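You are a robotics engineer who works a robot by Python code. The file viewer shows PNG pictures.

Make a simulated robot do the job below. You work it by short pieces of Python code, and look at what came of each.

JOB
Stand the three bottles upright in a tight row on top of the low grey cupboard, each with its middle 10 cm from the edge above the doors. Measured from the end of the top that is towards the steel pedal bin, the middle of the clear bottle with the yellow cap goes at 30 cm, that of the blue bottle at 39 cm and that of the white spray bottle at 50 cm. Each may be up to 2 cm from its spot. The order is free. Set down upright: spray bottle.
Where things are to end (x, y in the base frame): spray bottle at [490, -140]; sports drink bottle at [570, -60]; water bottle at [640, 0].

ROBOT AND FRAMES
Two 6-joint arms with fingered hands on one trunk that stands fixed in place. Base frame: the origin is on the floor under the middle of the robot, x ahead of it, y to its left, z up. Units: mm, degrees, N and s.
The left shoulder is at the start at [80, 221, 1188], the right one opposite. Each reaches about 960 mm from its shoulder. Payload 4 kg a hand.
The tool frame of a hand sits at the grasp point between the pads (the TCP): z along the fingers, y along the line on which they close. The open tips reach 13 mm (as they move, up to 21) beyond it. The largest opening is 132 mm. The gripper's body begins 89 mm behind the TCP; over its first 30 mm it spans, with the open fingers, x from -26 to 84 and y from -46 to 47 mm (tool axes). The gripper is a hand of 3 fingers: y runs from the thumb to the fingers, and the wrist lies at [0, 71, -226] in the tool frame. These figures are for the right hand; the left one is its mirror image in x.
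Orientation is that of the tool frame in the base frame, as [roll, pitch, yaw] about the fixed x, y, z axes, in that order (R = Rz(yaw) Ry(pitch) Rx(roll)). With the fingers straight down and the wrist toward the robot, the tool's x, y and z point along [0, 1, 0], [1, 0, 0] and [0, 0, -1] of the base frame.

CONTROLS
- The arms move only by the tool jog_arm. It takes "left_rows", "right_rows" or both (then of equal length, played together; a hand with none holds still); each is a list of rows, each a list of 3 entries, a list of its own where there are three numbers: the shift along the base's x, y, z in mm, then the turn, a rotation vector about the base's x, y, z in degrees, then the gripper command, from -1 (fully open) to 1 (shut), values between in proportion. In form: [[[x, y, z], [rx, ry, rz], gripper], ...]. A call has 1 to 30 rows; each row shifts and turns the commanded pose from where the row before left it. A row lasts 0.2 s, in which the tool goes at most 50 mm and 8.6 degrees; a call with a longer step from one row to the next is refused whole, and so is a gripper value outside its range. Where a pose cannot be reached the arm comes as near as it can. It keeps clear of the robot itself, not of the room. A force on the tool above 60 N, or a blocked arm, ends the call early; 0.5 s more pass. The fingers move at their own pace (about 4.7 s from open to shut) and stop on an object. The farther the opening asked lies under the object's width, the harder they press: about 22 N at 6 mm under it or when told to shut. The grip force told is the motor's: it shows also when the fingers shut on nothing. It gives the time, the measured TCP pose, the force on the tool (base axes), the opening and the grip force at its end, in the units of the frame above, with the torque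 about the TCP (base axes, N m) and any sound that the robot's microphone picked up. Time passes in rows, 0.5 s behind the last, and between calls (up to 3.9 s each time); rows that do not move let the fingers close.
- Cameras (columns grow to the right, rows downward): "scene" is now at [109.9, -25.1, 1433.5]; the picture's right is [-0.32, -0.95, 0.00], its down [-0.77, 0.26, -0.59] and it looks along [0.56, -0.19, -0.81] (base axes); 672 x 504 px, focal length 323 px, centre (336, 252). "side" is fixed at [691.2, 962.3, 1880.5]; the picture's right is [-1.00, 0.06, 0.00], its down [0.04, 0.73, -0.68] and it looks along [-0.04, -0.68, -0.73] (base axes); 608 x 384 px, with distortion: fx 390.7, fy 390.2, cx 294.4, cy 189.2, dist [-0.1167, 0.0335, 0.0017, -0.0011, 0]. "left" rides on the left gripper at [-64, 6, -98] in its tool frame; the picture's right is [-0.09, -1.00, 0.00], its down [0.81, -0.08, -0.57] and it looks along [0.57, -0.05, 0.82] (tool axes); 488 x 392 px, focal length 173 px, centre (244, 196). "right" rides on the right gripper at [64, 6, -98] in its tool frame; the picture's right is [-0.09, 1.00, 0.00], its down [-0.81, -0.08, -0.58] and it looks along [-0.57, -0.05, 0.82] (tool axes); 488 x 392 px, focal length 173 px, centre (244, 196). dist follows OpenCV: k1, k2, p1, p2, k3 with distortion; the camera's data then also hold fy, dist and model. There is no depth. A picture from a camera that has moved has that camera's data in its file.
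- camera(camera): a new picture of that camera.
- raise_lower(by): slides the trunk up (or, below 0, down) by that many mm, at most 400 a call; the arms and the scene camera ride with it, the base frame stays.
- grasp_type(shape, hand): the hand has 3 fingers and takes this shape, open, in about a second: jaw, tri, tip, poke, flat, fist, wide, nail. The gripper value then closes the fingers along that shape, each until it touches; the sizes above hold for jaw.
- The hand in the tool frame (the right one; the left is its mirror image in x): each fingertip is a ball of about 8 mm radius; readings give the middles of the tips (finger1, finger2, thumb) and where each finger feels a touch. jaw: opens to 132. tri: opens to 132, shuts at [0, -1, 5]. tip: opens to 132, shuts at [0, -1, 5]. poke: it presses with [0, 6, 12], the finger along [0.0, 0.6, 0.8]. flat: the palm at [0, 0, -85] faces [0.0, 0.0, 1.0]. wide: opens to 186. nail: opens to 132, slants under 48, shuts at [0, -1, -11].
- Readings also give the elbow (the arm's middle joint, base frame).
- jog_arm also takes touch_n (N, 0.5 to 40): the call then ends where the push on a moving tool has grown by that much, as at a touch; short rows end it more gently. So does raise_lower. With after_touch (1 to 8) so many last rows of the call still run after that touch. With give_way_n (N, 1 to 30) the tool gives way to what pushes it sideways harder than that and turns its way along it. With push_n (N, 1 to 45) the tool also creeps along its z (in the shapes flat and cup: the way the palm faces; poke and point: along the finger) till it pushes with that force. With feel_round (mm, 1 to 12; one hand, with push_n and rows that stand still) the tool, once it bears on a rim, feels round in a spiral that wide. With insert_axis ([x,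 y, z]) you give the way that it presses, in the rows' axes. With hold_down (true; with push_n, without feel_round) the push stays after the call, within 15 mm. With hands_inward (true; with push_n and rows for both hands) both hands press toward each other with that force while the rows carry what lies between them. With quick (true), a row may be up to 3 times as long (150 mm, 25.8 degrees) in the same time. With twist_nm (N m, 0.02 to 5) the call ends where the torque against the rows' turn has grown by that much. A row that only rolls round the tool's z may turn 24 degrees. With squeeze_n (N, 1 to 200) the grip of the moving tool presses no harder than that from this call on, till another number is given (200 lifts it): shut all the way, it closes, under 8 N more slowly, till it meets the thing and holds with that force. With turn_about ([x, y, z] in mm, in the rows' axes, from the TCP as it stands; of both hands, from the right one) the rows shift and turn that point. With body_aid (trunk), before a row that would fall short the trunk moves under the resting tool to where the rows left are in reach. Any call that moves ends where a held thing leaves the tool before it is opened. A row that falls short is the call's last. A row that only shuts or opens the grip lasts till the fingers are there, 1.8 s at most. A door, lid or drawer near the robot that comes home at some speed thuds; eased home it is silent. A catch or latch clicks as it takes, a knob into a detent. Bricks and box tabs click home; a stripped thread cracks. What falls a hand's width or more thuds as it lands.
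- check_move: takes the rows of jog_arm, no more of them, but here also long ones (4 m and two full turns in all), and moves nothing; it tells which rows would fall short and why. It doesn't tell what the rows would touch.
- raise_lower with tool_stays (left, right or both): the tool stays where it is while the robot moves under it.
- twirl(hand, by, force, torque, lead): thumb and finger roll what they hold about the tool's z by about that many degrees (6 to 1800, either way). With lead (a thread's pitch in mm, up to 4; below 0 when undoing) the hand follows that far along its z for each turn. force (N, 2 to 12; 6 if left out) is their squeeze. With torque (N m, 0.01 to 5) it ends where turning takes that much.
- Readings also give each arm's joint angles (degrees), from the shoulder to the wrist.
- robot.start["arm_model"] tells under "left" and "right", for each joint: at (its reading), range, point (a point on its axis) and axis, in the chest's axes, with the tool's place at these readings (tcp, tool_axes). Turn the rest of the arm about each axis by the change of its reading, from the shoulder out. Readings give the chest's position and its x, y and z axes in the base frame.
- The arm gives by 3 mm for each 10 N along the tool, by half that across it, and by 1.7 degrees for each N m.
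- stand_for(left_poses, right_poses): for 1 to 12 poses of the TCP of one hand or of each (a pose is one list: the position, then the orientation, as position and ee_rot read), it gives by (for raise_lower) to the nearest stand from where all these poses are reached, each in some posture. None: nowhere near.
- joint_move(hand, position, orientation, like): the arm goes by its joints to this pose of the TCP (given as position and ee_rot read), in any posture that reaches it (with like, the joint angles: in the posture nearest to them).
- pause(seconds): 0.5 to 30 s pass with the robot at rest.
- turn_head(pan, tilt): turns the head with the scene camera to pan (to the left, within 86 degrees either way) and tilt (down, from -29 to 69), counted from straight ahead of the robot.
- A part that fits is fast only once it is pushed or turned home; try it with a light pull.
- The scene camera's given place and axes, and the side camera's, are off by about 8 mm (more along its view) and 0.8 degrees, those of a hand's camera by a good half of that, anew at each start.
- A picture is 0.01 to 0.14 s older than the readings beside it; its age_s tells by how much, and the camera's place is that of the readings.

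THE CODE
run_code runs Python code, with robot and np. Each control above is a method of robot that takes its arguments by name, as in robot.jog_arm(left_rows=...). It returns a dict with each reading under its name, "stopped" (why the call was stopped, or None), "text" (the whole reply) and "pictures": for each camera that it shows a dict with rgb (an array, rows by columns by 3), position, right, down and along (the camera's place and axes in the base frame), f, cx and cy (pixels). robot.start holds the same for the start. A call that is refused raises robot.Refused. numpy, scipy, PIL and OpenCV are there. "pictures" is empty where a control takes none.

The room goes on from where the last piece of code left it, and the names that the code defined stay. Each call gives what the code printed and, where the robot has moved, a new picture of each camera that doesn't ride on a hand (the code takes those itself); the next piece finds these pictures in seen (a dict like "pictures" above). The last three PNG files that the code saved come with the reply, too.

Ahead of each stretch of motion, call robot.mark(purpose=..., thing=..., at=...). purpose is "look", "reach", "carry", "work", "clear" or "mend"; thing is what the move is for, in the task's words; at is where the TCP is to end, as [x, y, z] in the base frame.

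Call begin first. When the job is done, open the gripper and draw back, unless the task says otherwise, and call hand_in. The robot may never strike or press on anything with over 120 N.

Request:
begin()

```text
The code runs in /workdir/runs/start0.
t: 0.0
left_position: [688.8, 442.9, 642.8]
left_ee_rot: [152.9, -9.5, 92.3]
left_ft_force: [0.8, -0.6, 0.2]
left_torque: [-0.04, 0.0, -0.02]
left_opening: 131.8
left_grip_force: 0.0
left_shape: jaw
left_fingertips: [[-11.7, 74.1, 4.5], [11.9, 74.5, 5.5], [0.7, -75.1, 3.7]]
left_joint angles: [17.8, 36.6, 0.0, 54.0, -12.5, -100.3, -15.6]
left_elbow: [321.4, 300.0, 911.2]
right_position: [256.9, -224.2, 1242.2]
right_ee_rot: [-180.0, 0.0, 90.0]
right_ft_force: [0.1, -1.0, -0.1]
right_torque: [-0.01, -0.04, -0.01]
right_opening: 131.6
right_grip_force: 0.2
right_shape: jaw
right_fingertips: [[11.8, 73.8, 4.9], [-11.9, 73.9, 4.9], [0.1, -74.9, 3.4]]
right_joint angles: [0.9, 78.7, 0.0, 130.4, 0.6, 111.1, -0.5]
right_elbow: [456.3, -226.0, 1153.6]
trunk travel left (down, up): [-441.0, 399.0]
chest position: [3.0, 0.6, 1187.2]
chest axes: [[1.0, 0.0, -0.0032], [0.0, 1.0, -0.0005], [0.0032, 0.0005, 1.0]]
head pan, tilt: [-18.9, 53.8]
at 0 s; pictures: scene, side
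```

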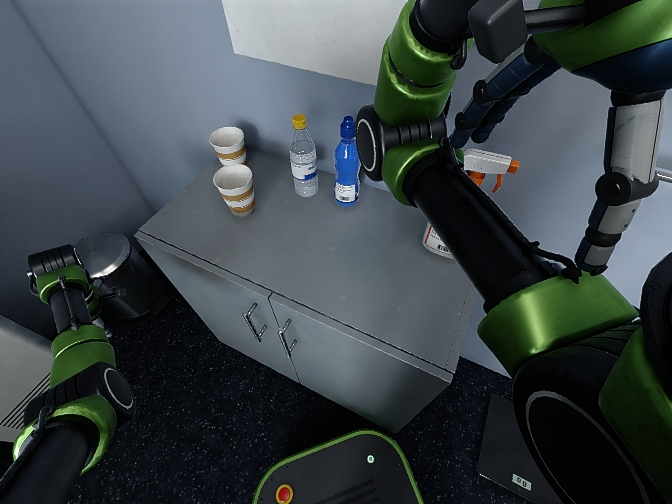

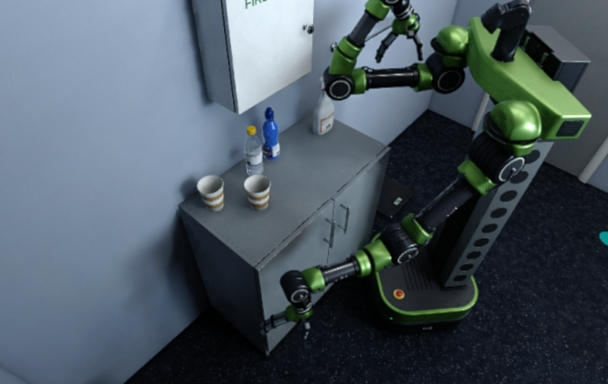

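```python
import numpy as np, cv2, json
from PIL import Image
s=robot.start
print(s.keys())
print(json.dumps(s['arm_model'],default=lambda o: np.asarray(o).tolist()))
P=s['pictures']
for k,v in P.items():
    print(k,{a:b for a,b in v.items() if a!='rgb'})
def save(p,name,box=None,sc=2):
    im=Image.fromarray(np.asarray(p['rgb'] if isinstance(p,dict) else p).astype(np.uint8))
    if box: im=im.crop(box)
    im=im.resize((int(im.width*sc),int(im.height*sc)),Image.BICUBIC); im.save(name)
save(P['scene'],'a.png',None,2)
save(P['side'],'b.png',(150,0,450,384),3.5)
r=robot.camera(camera='right'); print(r['text'])
save(r['pictures']['right'],'c.png',None,2)
R0=r['pictures']['right']
```

```text
dict_keys(['stopped', 'text', 't', 'left_position', 'left_ee_rot', 'left_ft_force', 'left_torque', 'left_opening', 'left_grip_force', 'left_shape', 'left_fingertips', 'left_joint angles', 'left_elbow', 'right_position', 'right_ee_rot', 'right_ft_force', 'right_torque', 'right_opening', 'right_grip_force', 'right_shape', 'right_fingertips', 'right_joint angles', 'right_elbow', 'trunk travel left (down, up)', 'chest position', 'chest axes', 'head pan, tilt', 'pictures', 'arm_model'])
{"left": {"at": [17.78, 36.56, 0.0, 54.02, -12.51, -100.31, -15.61], "range": [[-107.0, 107.0], [-66.0, 124.0], [0.0, 0.0], [2.0, 147.0], [-164.0, 164.0], [-115.0, 115.0], [-172.0, 172.0]], "point": [[75.8, 220.2, 104.1], [76.1, 220.3, 0.5], [140.3, 240.8, -89.7], [318.8, 297.9, -277.3], [423.5, 331.5, -313.7], [644.9, 402.5, -310.6], [629.3, 413.2, -378.0]], "axis": [[-0.0032, -0.0005, 1.0], [0.3054, -0.9522, 0.0005], [0.0, 0.0, 0.0], [0.3054, -0.9522, 0.0005], [-0.9521, -0.3054, -0.0135], [0.301, -0.9288, -0.2161], [0.2231, -0.1518, 0.9629]], "slides": [false, false, false, false, false, false, false], "tcp":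 [684.7, 442.5, -540.2], "tool_axes": [[-0.0404, 0.9855, 0.1647], [0.8895, -0.0396, 0.4552], [0.4552, 0.1648, -0.875]]}, "right": {"at": [0.86, 78.67, 0.0, 130.39, 0.59, 111.07, -0.46], "range": [[-107.0, 107.0], [-66.0, 124.0], [0.0, 0.0], [2.0, 147.0], [-164.0, 164.0], [-115.0, 115.0], [-172.0, 172.0]], "point": [[75.8, -221.4, 103.9], [76.1, -221.4, 0.3], [186.5, -223.0, -21.5], [451.4, -227.0, -35.0], [431.0, -226.8, 79.0], [317.4, -225.2, 282.0], [272.7, -225.2, 228.1]], "axis": [[0.0032, 0.0005, -1.0], [-0.015, -0.9999, -0.0005], [0.0, 0.0, 0.0], [-0.015, -0.9999, -0.0005], [-0.4885, 0.0069, 0.8726], [-0.006, -1.0, 0.0045], [-0.6386, 0.0003, -0.7696]], "slides": [false, false, false, false, false, false, false], "tcp": [247.9, -225.1, 56.0], "tool_axes": [[-0.0002, 1.0, 0.0006], [1.0, 0.0002, 0.0055], [0.0055, 0.0006, -1.0]]}}
scene {'position': array([ 109.9,  -25.1, 1433.5]), 'right': array([-0.324 , -0.9461,  0.0015]), 'down': array([-0.7654,  0.2612, -0.5881]), 'along': array([ 0.556 , -0.1917, -0.8088]), 'f': 323.3, 'cx': 336.0, 'cy': 252.0, 'age_s': 0.027}
right {'position': array([ 260.7, -159. , 1339. ]), 'right': array([ 0.9956, -0.0932, -0.0022]), 'down': array([-0.075 , -0.8143,  0.5756]), 'along': array([-0.0554, -0.5729, -0.8178]), 'f': 172.8, 'cx': 244.0, 'cy': 196.0, 'age_s': 0.045}
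left {'position': array([652.3, 362.3, 721.5]), 'right': array([-0.8847, -0.0509, -0.4633]), 'down': array([-0.3573,  0.7123,  0.6041]), 'along': array([ 0.2992,  0.7   , -0.6484]), 'f': 172.8, 'cx': 244.0, 'cy': 196.0, 'age_s': 0.038}
side {'position': array([ 691.2,  962.3, 1880.5]), 'right': array([-0.9981,  0.0608,  0.    ]), 'down': array([ 0.0444,  0.7281, -0.6841]), 'along': array([-0.0416, -0.6828, -0.7294]), 'f': 390.7, 'cx': 294.4, 'cy': 189.2, 'fy': 390.2, 'dist': array([-0.1167,  0.0335,  0.0017, -0.0011,  0.    ]), 'model': 'radial', 'age_s': 0.107}
taken
at 0 s; pictures: a.png, b.png, c.png
```

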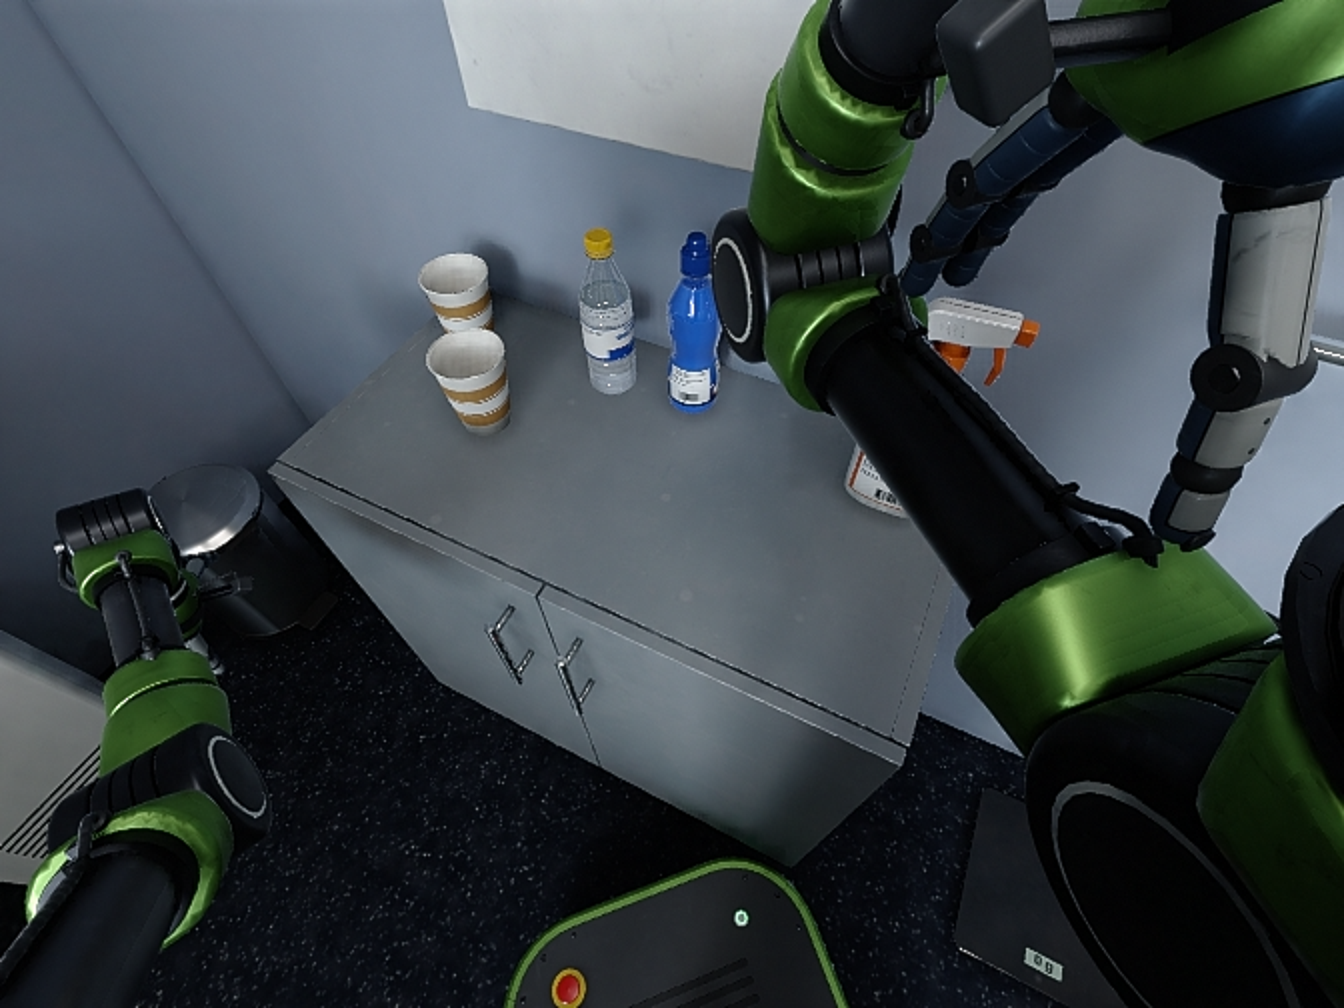

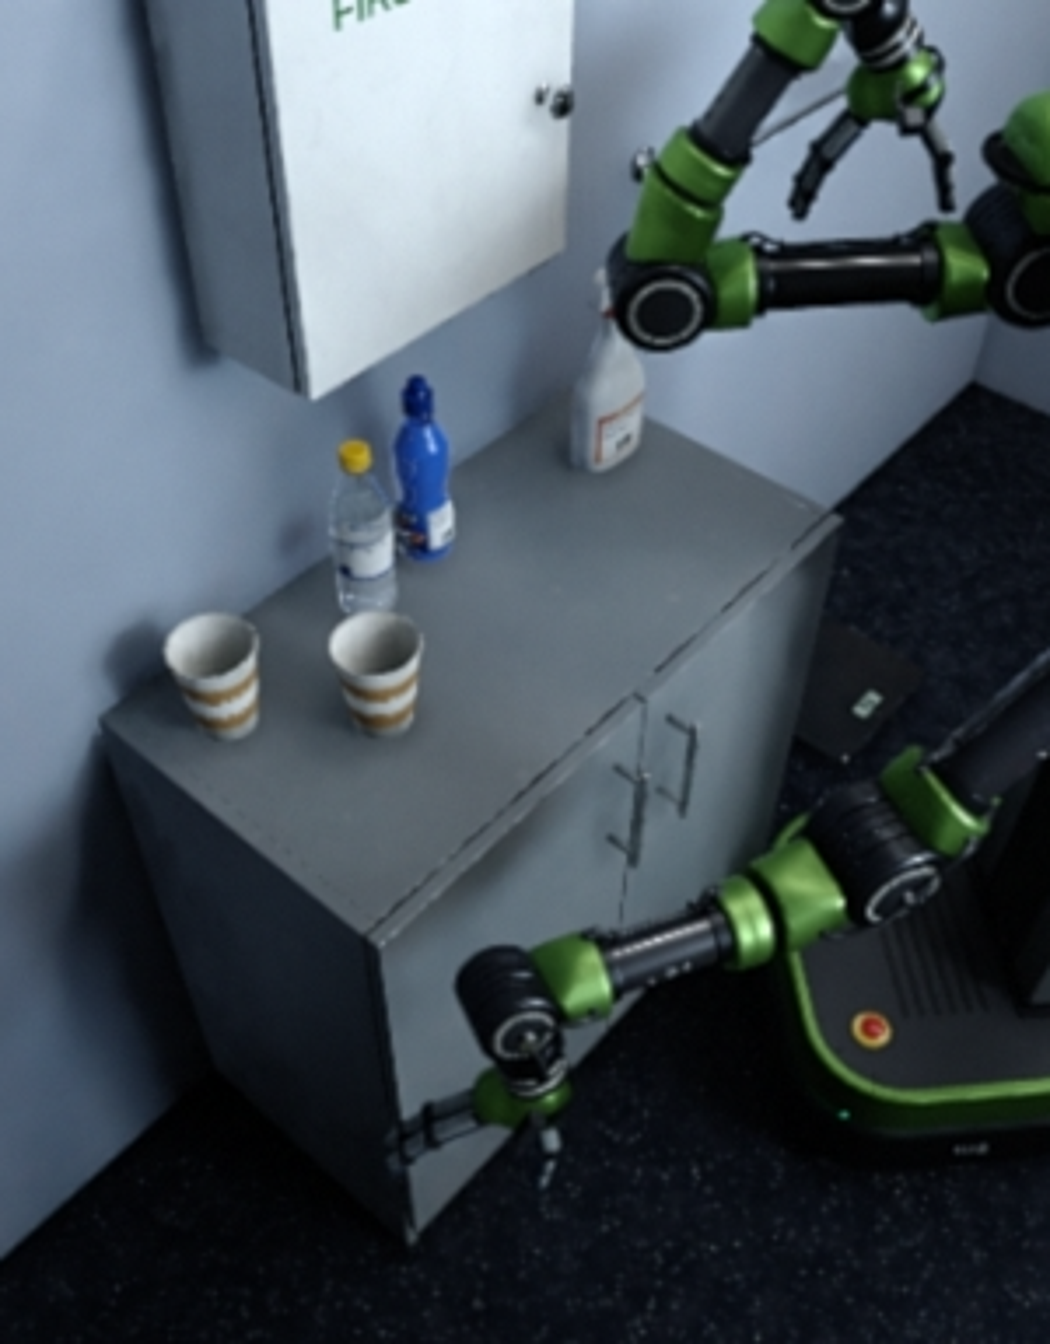

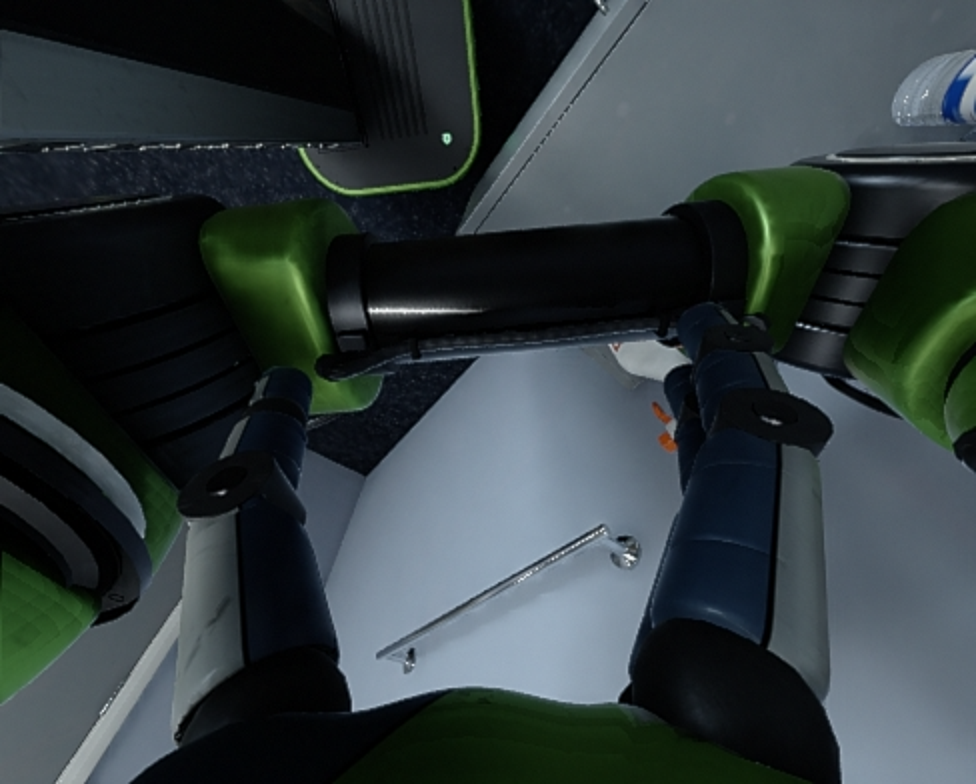

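```python
def ray(p,uv):
    u,v=uv
    if 'dist' in p:
        K=np.array([[p['f'],0,p['cx']],[0,p['fy'],p['cy']],[0,0,1]])
        x,y=cv2.undistortPointsIter(np.array([[[u,v]]],float),K,np.array(p['dist']),None,None,(3,50,1e-9))[0,0]
    else:
        x=(u-p['cx'])/p['f']; y=(v-p['cy'])/p['f']
    d=np.array(p['along'])+x*np.array(p['right'])+y*np.array(p['down'])
    return np.array(p['position'],float),d/np.linalg.norm(d)
def proj(p,X):
    X=np.atleast_2d(X)-np.array(p['position'])
    c=np.stack([X@p['right'],X@p['down'],X@p['along']],1)
    if 'dist' in p:
        K=np.array([[p['f'],0,p['cx']],[0,p['fy'],p['cy']],[0,0,1]])
        return cv2.projectPoints(c,np.zeros(3),np.zeros(3),K,np.array(p['dist']))[0][:,0]
    return np.stack([p['cx']+p['f']*c[:,0]/c[:,2],p['cy']+p['f']*c[:,1]/c[:,2]],1)
def tri(*obs):
    A=np.zeros((3,3));b=np.zeros(3);rs=[]
    for p,uv in obs:
        o,d=ray(p,uv);M=np.eye(3)-np.outer(d,d);A+=M;b+=M@o;rs.append((o,M))
    X=np.linalg.solve(A,b)
    return X,[round(float(np.linalg.norm(M@(X-o))),1) for o,M in rs]
def onz(p,uv,z):
    o,d=ray(p,uv);return o+d*(z-o[2])/d[2]
np.set_printoptions(precision=1,suppress=True)
S0=P['scene'];D0=P['side']
sc=lambda u,v:(u/2-.5,v/2-.5)
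sd=lambda u,v:(150+u/3.5-.5,v/3.5-.5)
for n,a,b in [('FLdoor',(269,471),(378,946)),('FL',(277,461),(368,933)),('FRdoor',(902,765),(843,519)),('FR',(909,747),(833,510)),('yel',(598,236),(355,449)),('blue',(696,236),(417,381)),('gap',(544,583),(638,694)),('cupnear',(466,353),(376,644)),('cupfar',(454,274),(212,645)),('wallcab',(468,105),(311,399))]:
    print(n,*tri((S0,sc(*a)),(D0,sd(*b))))
save(S0,'a.png',(190,90,400,240),6)
save(D0,'b.png',(220,60,400,200),7)
save(S0,'c.png',(380,120,560,400),4)
```

```text
FLdoor [768.3 292.  792.5] [1.0, 1.0]
FL [777.3 280.4 797.3] [0.7, 0.7]
FRdoor [ 195.3 -291.9  775.8] [1.8, 1.8]
FR [ 206.7 -304.6  780.8] [0.9, 0.9]
yel [ 780.2 -163.6 1015.4] [3.4, 3.4]
blue [ 714.9 -257.2 1033.1] [5.0, 5.0]
gap [493.   -3.7 793.6] [1.1, 1.1]
cupnear [764.7  14.9 908.2] [1.9, 1.9]
cupfar [927.6   7.1 909.7] [2.2, 2.2]
wallcab [ 806.5  -56.3 1156.6] [3.1, 3.1]
at 0 s; pictures: a.png, b.png, c.png
```

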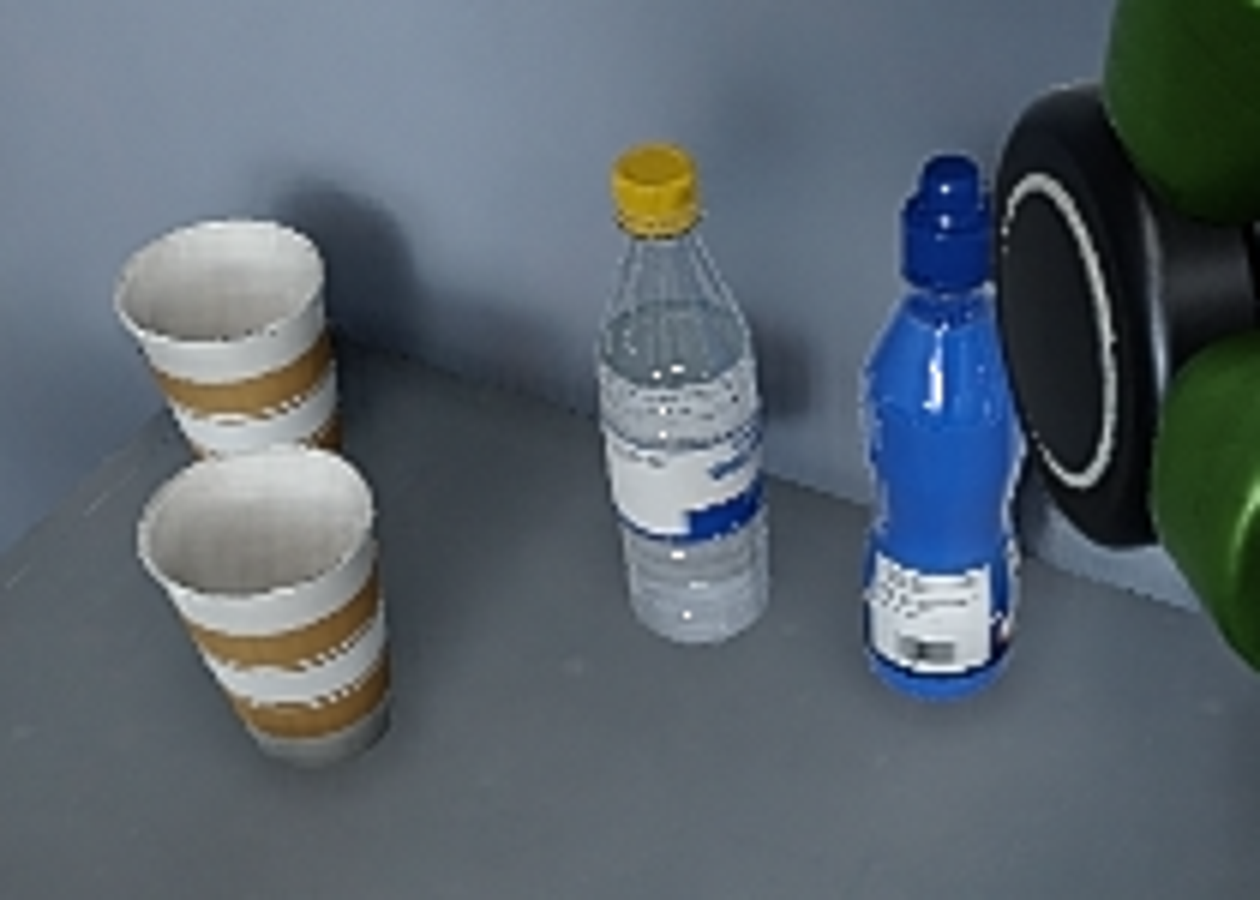

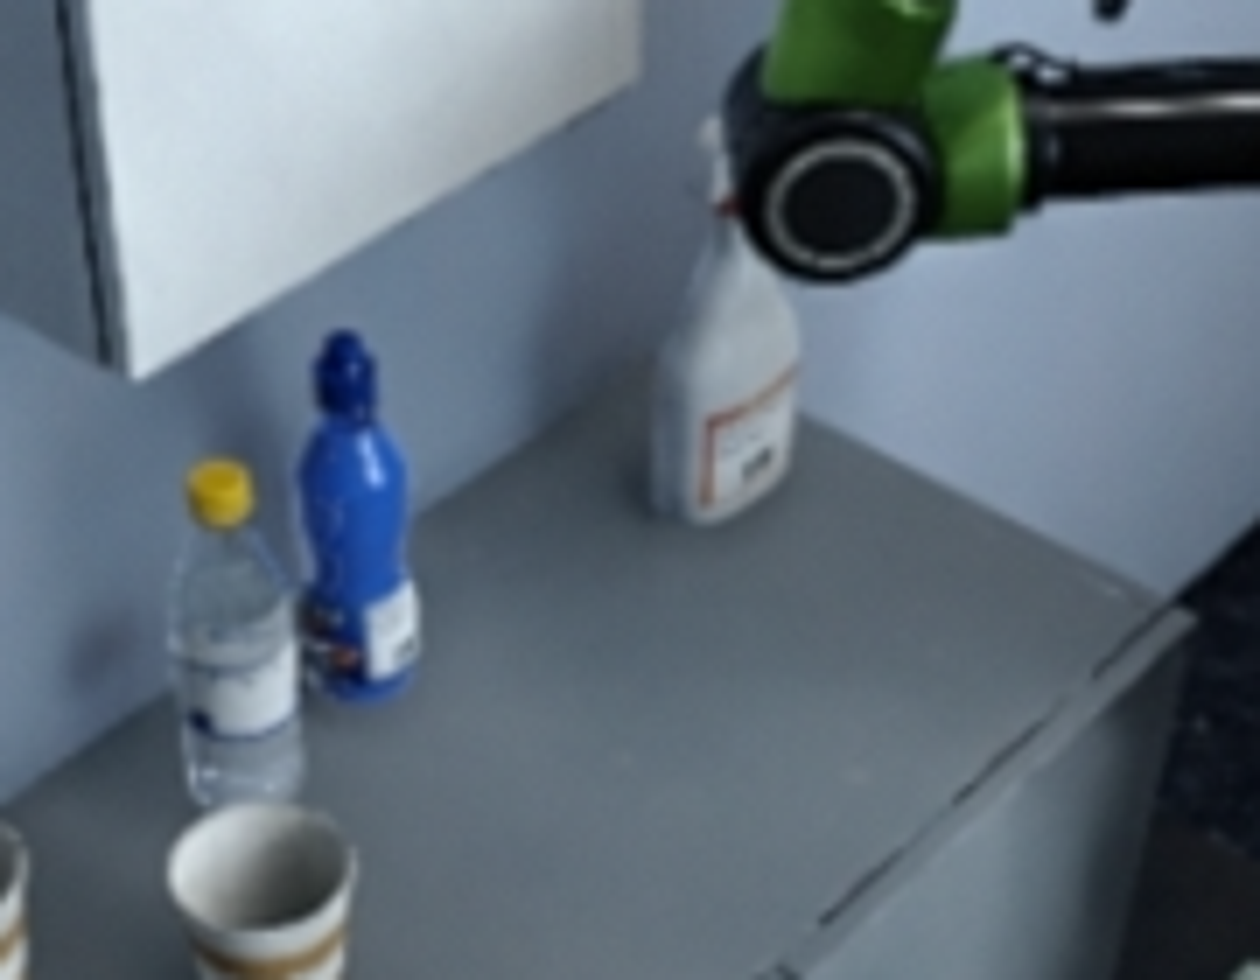

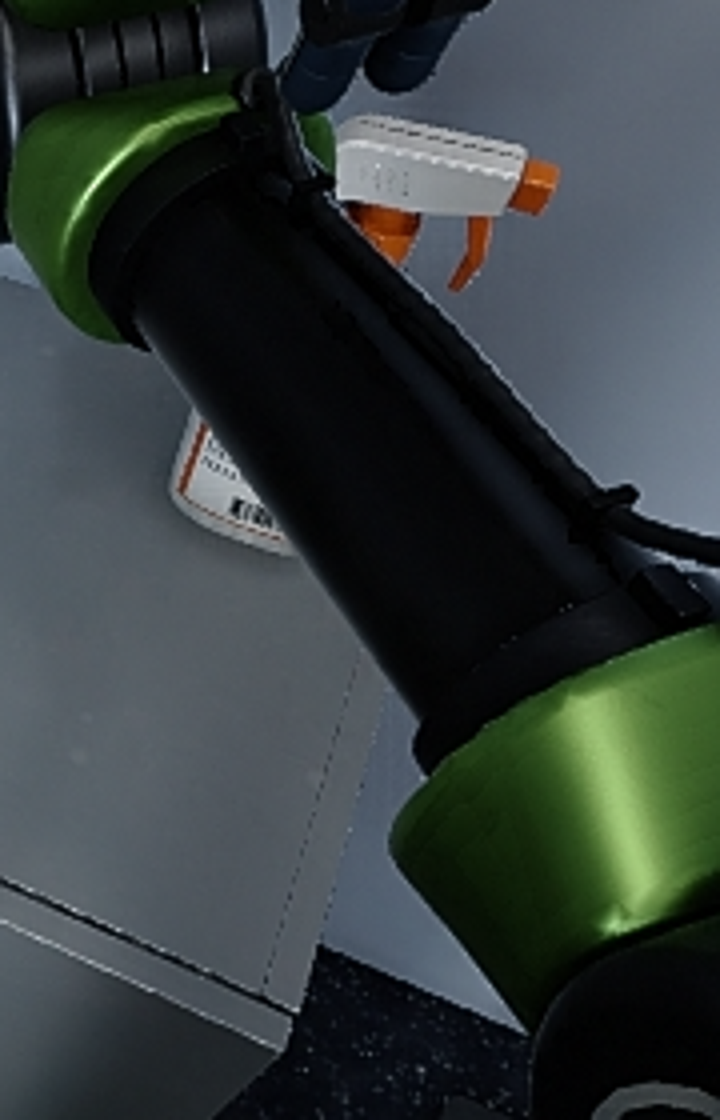

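```python
# average several pictures to cut grain
def avg(cam,n=6):
    ps=[robot.camera(camera=cam)['pictures'][cam] for _ in range(n)]
    p=dict(ps[-1]);p['rgb']=np.mean([q['rgb'].astype(float) for q in ps],0);return p
S0=avg('scene',3);D0=avg('side',4)
from PIL import ImageDraw
def tiles(items,name,h=14,scl=10,cols=4,gam=0.7):
    W=2*h*scl;rows=(len(items)+cols-1)//cols
    out=Image.new('RGB',(W*cols,W*rows))
    for i,(p,(u,v)) in enumerate(items):
        a=(255*(np.clip(np.asarray(p['rgb'],float),0,255)/255)**gam).astype(np.uint8)
        M=np.array([[1/scl,0,u-h],[0,1/scl,v-h]])
        t=Image.fromarray(cv2.warpAffine(a,M,(W,W),flags=cv2.INTER_CUBIC|cv2.WARP_INVERSE_MAP))
        d=ImageDraw.Draw(t);c=W/2
        d.ellipse((c-2,c-2,c+2,c+2),fill='red');d.text((3,3),f'{i}: {u:.1f},{v:.1f}',fill='yellow');d.rectangle((0,0,W-1,W-1),outline='white')
        out.paste(t,((i%cols)*W,(i//cols)*W))
    out.save(name)
tiles([(S0,sc(269,471)),(D0,sd(378,946)),(S0,sc(902,765)),(D0,sd(843,519)),(S0,sc(544,583)),(D0,sd(638,694)),(S0,sc(598,236)),(D0,sd(355,449)),(S0,sc(696,236)),(D0,sd(417,381)),(S0,sc(468,105)),(D0,sd(311,399)),(D0,sd(101,719)),(D0,sd(412,1245)),(S0,sc(568,988)),(D0,sd(872,1027))],'a.png')
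save(P['left'],'b.png',None,2)
from scipy.spatial.transform import Rotation as Rot
def Rm(e): return Rot.from_euler('xyz',e,degrees=True).as_matrix()
it=[]
for h in ['right','left']:
    T=np.array(s[h+'_fingertips'])@Rm(s[h+'_ee_rot']).T+np.array(s[h+'_position'])
    print(T)
    for cam in (S0,D0):
        it+=[(cam,tuple(x)) for x in proj(cam,T)]
tiles(it,'c.png',h=24,scl=6,cols=3)
```

```text
[[ 330.7 -212.4 1237.3]
 [ 330.8 -236.1 1237.3]
 [ 182.  -224.1 1238.8]]
[[757.4 429.2 670.2]
 [757.3 452.6 673.4]
 [623.4 447.2 605.9]]
at 0 s; pictures: a.png, b.png, c.png
```

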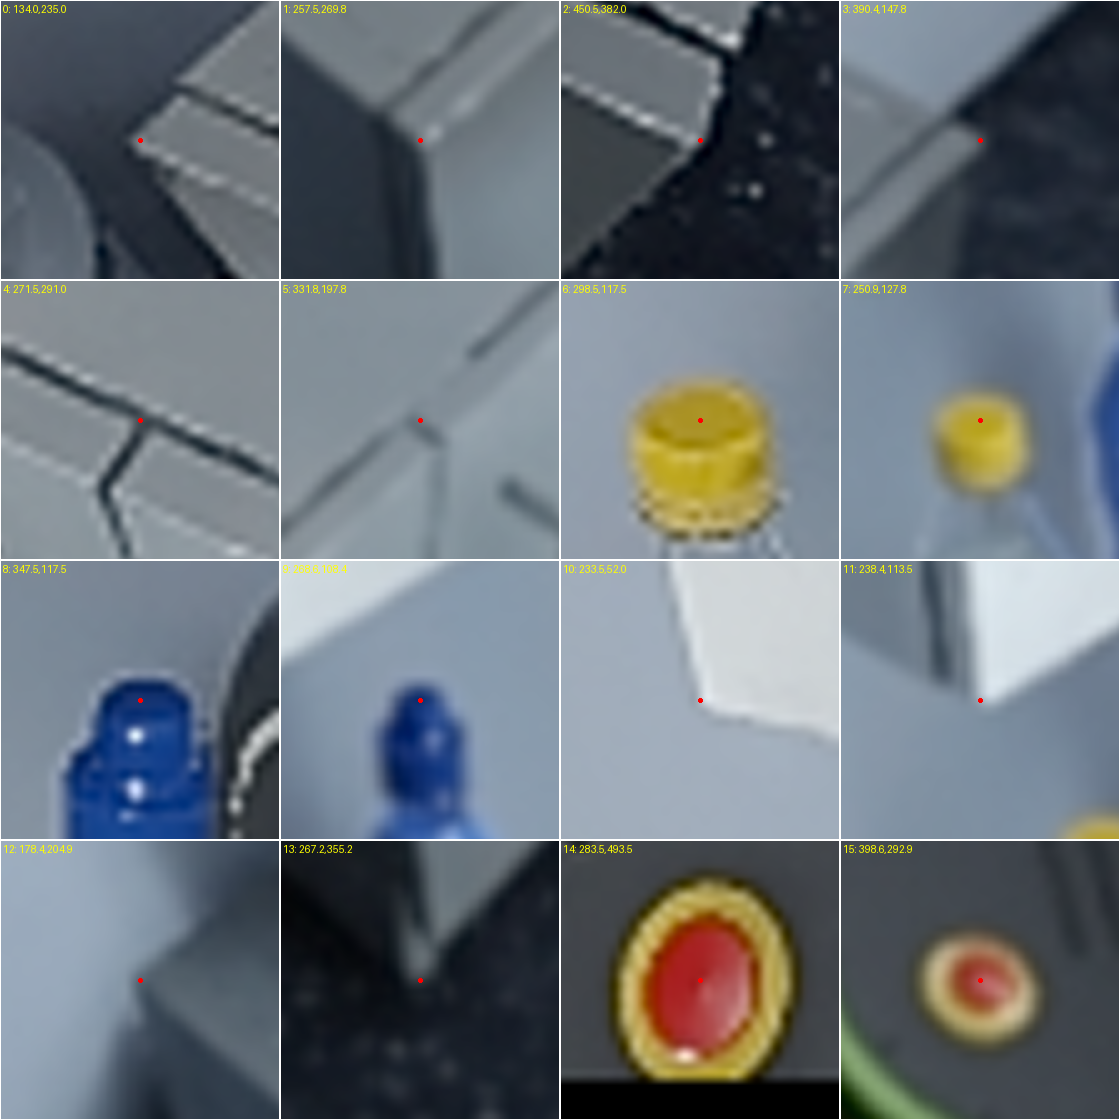

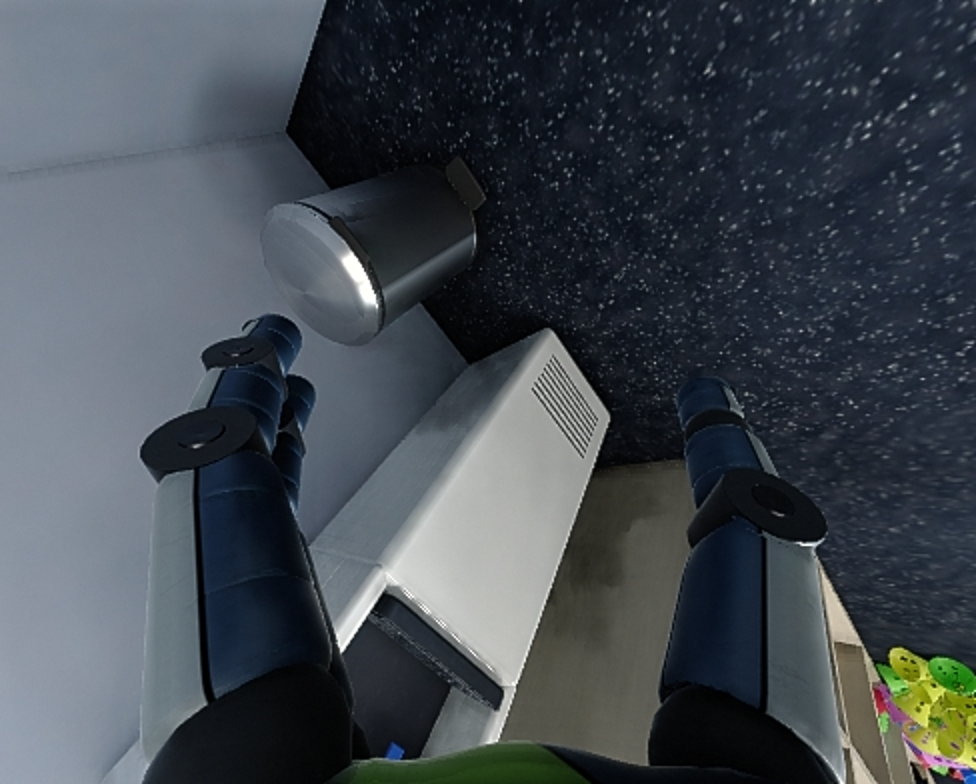

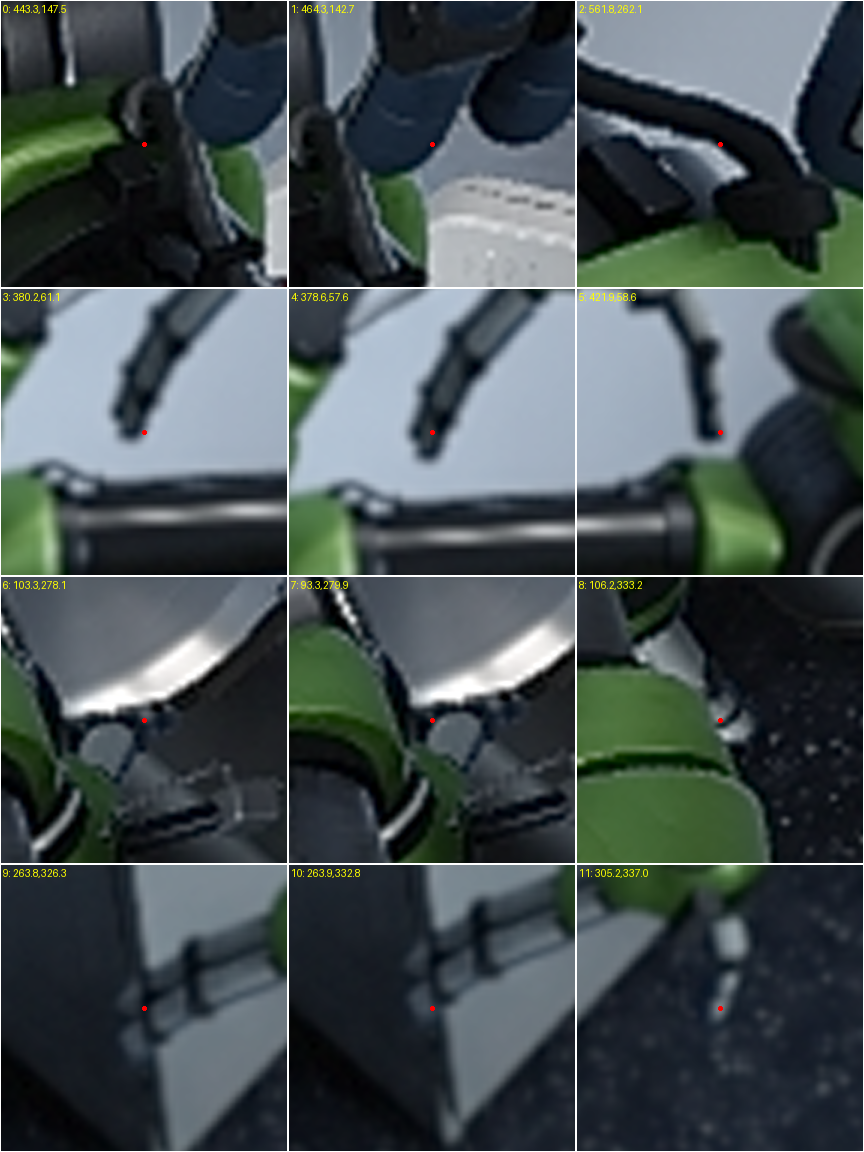

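```python
from scipy.optimize import least_squares
def corr(p,x):
    # x: shift in camera axes (mm), rotvec in camera axes (deg)
    B=np.stack([p['right'],p['down'],p['along']],1);U,_,Vt=np.linalg.svd(B);B=U@Vt
    q=dict(p);q['position']=np.array(p['position'])+B@x[:3]
    B2=B@Rot.from_rotvec(np.radians(x[3:6])).as_matrix()
    q['right'],q['down'],q['along']=B2.T;return q
TR=np.array(s['right_fingertips'])@Rm(s['right_ee_rot']).T+np.array(s['right_position'])
TL=np.array(s['left_fingertips'])@Rm(s['left_ee_rot']).T+np.array(s['left_position'])
known=[('S',TR[0],(457.6,140.5),2),('S',TR[1],(478,135),2),('S',TR[2],(589,257),3),('S',TL[2],(108.7,334.5),1.5),
 ('D',TR[0],(377.8,60.3),.7),('D',TR[2],(420,58),.7),('D',TL[0],(261.5,325.5),1),('D',TL[1],(262.1,331.7),1),('D',TL[2],(305,337),1)]
pairs={'yel':((298.5,117.3),(250.9,127.3)),'blue':((347.9,117.3),(268.5,108.2)),'wc':((233.8,53.0),(238.8,114.2)),'estop':((284.1,493.6),(398.6,293.6)),'cupn':(sc(466,353),sd(376,644)),'cupf':(sc(454,274),sd(212,645)),'led':(sc(741,918),sd(844,1115))}
del pairs['led']
def cab(c,a,b,z=None):
    x0,y0,z0,th,W,Dp,t=c;u=np.array([np.cos(np.radians(th)),np.sin(np.radians(th)),0]);n=np.array([-u[1],u[0],0])
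    return np.array([x0,y0,z0 if z is None else z])+a*u+b*n
def res(x):
    C={'S':corr(S0,x[:6]),'D':corr(D0,x[6:12])};c=x[12:19];W,Dp,t=c[4:7];r=[]
    r+=list(x[:3]/[6,6,10])+list(x[3:6]/.6)+list(x[6:9]/[6,6,10])+list(x[9:12]/.6)
    for k,X,uv,sg in known: r+=list((proj(C[k],X)[0]-uv)/sg)
    for k,X,uv in [('S',cab(c,2,-t),(132.9,235.2)),('S',cab(c,0,0),(137.6,229.2)),('D',cab(c,2,-t),(257.8,270.8)),('D',cab(c,0,0),(254.1,266.8)),('S',cab(c,W-2,-t),(450.6,382.4)),('S',cab(c,W,0),(454.3,372.8)),('D',cab(c,W-2,-t),(390.7,147.9)),('D',cab(c,W,0),(386.9,145.2)),('S',cab(c,W/2,-t),(267.9,297.9)),('S',cab(c,W/2,-1),(272.2,291.2)),('D',cab(c,W/2,-t),(334,200.1)),('D',cab(c,0,Dp),(178,205)),('D',cab(c,0,0,0),(267.2,355.5))]:
        r+=list((proj(C[k],X)[0]-uv)/.5)
    for i,(n,(a,b)) in enumerate(pairs.items()):
        X=x[19+3*i:22+3*i];r+=list((proj(C['S'],X)[0]-a)/.5)+list((proj(C['D'],X)[0]-b)/.5)
    return np.array(r)
x0=np.r_[np.zeros(12),777,280,790,-134.3,815,400,19,np.concatenate([tri((S0,a),(D0,b))[0] for a,b in pairs.values()])]
o=least_squares(res,x0,loss='soft_l1');x=o.x
np.set_printoptions(precision=2,suppress=True)
print(x[:6],x[6:12],x[12:19]);print(dict(zip(pairs,x[19:].reshape(-1,3))));print(res(x))
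cS,cD,CB=x[:6],x[6:12],x[12:19]
for a in (300,390,500): print(cab(CB,a,100),cab(CB,a,100-CB[6]))
print(np.sqrt(np.diag(np.linalg.inv(o.jac.T@o.jac))))
```

```text
[-7.    1.65 13.34 -0.12 -0.33  0.25] [ 3.46  1.09 -1.51 -0.01  0.1   0.14] [ 776.66  285.27  797.72 -134.98  801.9   398.09   19.31]
{'yel': array([ 771.96, -154.62, 1017.53]), 'blue': array([ 707.49, -246.64, 1035.26]), 'wc': array([ 798.25,  -50.94, 1152.65]), 'estop': array([152.54, 133.61, 253.92]), 'cupn': array([757.97,  21.11, 911.06]), 'cupf': array([919.92,  13.1 , 911.24])}
[-1.17  0.28  1.33 -0.19 -0.54  0.42  0.58  0.18 -0.15 -0.02  0.17  0.23
 -0.21 -0.4   0.47 -0.19 -0.17  0.51 -0.15 -0.46  0.41  0.45 -0.4   0.14
  0.95  0.27  0.42  0.59 -1.13 -0.57 -0.6   0.1   0.63  0.81  0.76 -1.41
 -1.24  0.51 -0.17 -0.3  -0.22  0.47  0.02 -0.9   0.42  0.12 -0.13 -0.24
  0.44 -0.25  0.46 -0.21 -0.27  0.33 -0.61  0.11  0.17 -0.37  0.26  0.74
 -0.12  0.25 -0.18 -0.54  0.03 -0.06  0.04  0.11 -0.01  0.03 -0.05 -0.02
 -0.08  0.2  -0.18 -0.26  0.06 -0.14  0.1   0.18]
[635.35   2.38 797.72] [621.69  16.02 797.72]
[571.74 -61.29 797.72] [558.08 -47.64 797.72]
[ 493.99 -139.1   797.72] [ 480.33 -125.45  797.72]
[2.68 2.08 2.42 0.21 0.22 0.2  4.97 3.86 3.21 0.14 0.21 0.14 2.39 2.01
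 2.38 0.2  2.48 3.11 0.91 2.61 2.3  2.69 2.6  2.33 2.64 2.38 2.34 2.26
 2.83 3.18 6.16 2.38 2.12 2.67 2.7  2.51 2.91]
at 0 s; pictures: none, as the robot has not moved
```

```python
S=corr(S0,cS);D=corr(D0,cD);ZT=798
def rect(p,c,w=70,h0=-30,h1=290,k=3,az=None,gam=.8):
    c=np.array([c[0],c[1],ZT]);d=c-p['position'];d[2]=0;d/=np.linalg.norm(d)
    if az is not None: d=np.array([np.cos(np.radians(az)),np.sin(np.radians(az)),0])
    r=np.array([d[1],-d[0],0])
    A,H=np.meshgrid(np.arange(-w,w,1/k),np.arange(h1,h0,-1/k))
    X=c+A.reshape(-1,1)*r+H.reshape(-1,1)*[0,0,1]
    uv=proj(p,X).reshape(*A.shape,2).astype(np.float32)
    a=(255*(np.clip(np.asarray(p['rgb'],float),0,255)/255)**gam).astype(np.uint8)
    im=Image.fromarray(cv2.remap(a,uv[...,0],uv[...,1],cv2.INTER_CUBIC));dr=ImageDraw.Draw(im)
    for hh in range(0,h1,20):
        dr.text((0,(h1-hh)*k-5),str(hh),fill='yellow')
        for aa in range(-w+10,w,10):
            x_,y_=(aa+w)*k,(h1-hh)*k;dr.ellipse((x_-1,y_-1,x_+1,y_+1),fill='red' if aa else 'lime')
    return im
def hcat(ims,name):
    o=Image.new('RGB',(sum(i.width for i in ims),max(i.height for i in ims)));x=0
    for i in ims:o.paste(i,(x,0));x+=i.width
    o.save(name)
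WB=np.array([772,-154.6]);BB=np.array([707.5,-246.6])
hcat([rect(S,WB,50),rect(D,WB,50),rect(S,BB,50),rect(D,BB,50)],'a.png')
X,e=tri((S,(380+385/4-.5,120+225/4-.5)),(D,(220+737/7-.5,60+205/7-.5)));print(X,e)
for uv in [(170,495),(215,535),(295,556)]: print(onz(S,(380+uv[0]/4-.5,120+uv[1]/4-.5),ZT+3))
for uv in [(655,505),(705,523),(750,505),(790,470)]: print(onz(D,(220+uv[0]/7-.5,60+uv[1]/7-.5),ZT+3))
SB=X[:2]
hcat([rect(S,SB,90),rect(D,SB,90)],'b.png')
print('wall cab', onz(D,sd(566,250),1153),onz(D,sd(208,345),1153))
```

```text
[ 477.03 -414.49 1009.79] [6.0, 6.0]
[ 501.21 -367.49  801.  ]
[ 465.93 -378.51  801.  ]
[ 437.29 -415.06  801.  ]
[ 519.2  -388.67  801.  ]
[ 489.69 -368.79  801.  ]
[ 459.3  -385.08  801.  ]
[ 429.25 -419.33  801.  ]
wall cab [ 546.01 -300.81 1153.  ] [ 901.35 -149.8  1153.  ]
at 0 s; pictures: a.png, b.png
```

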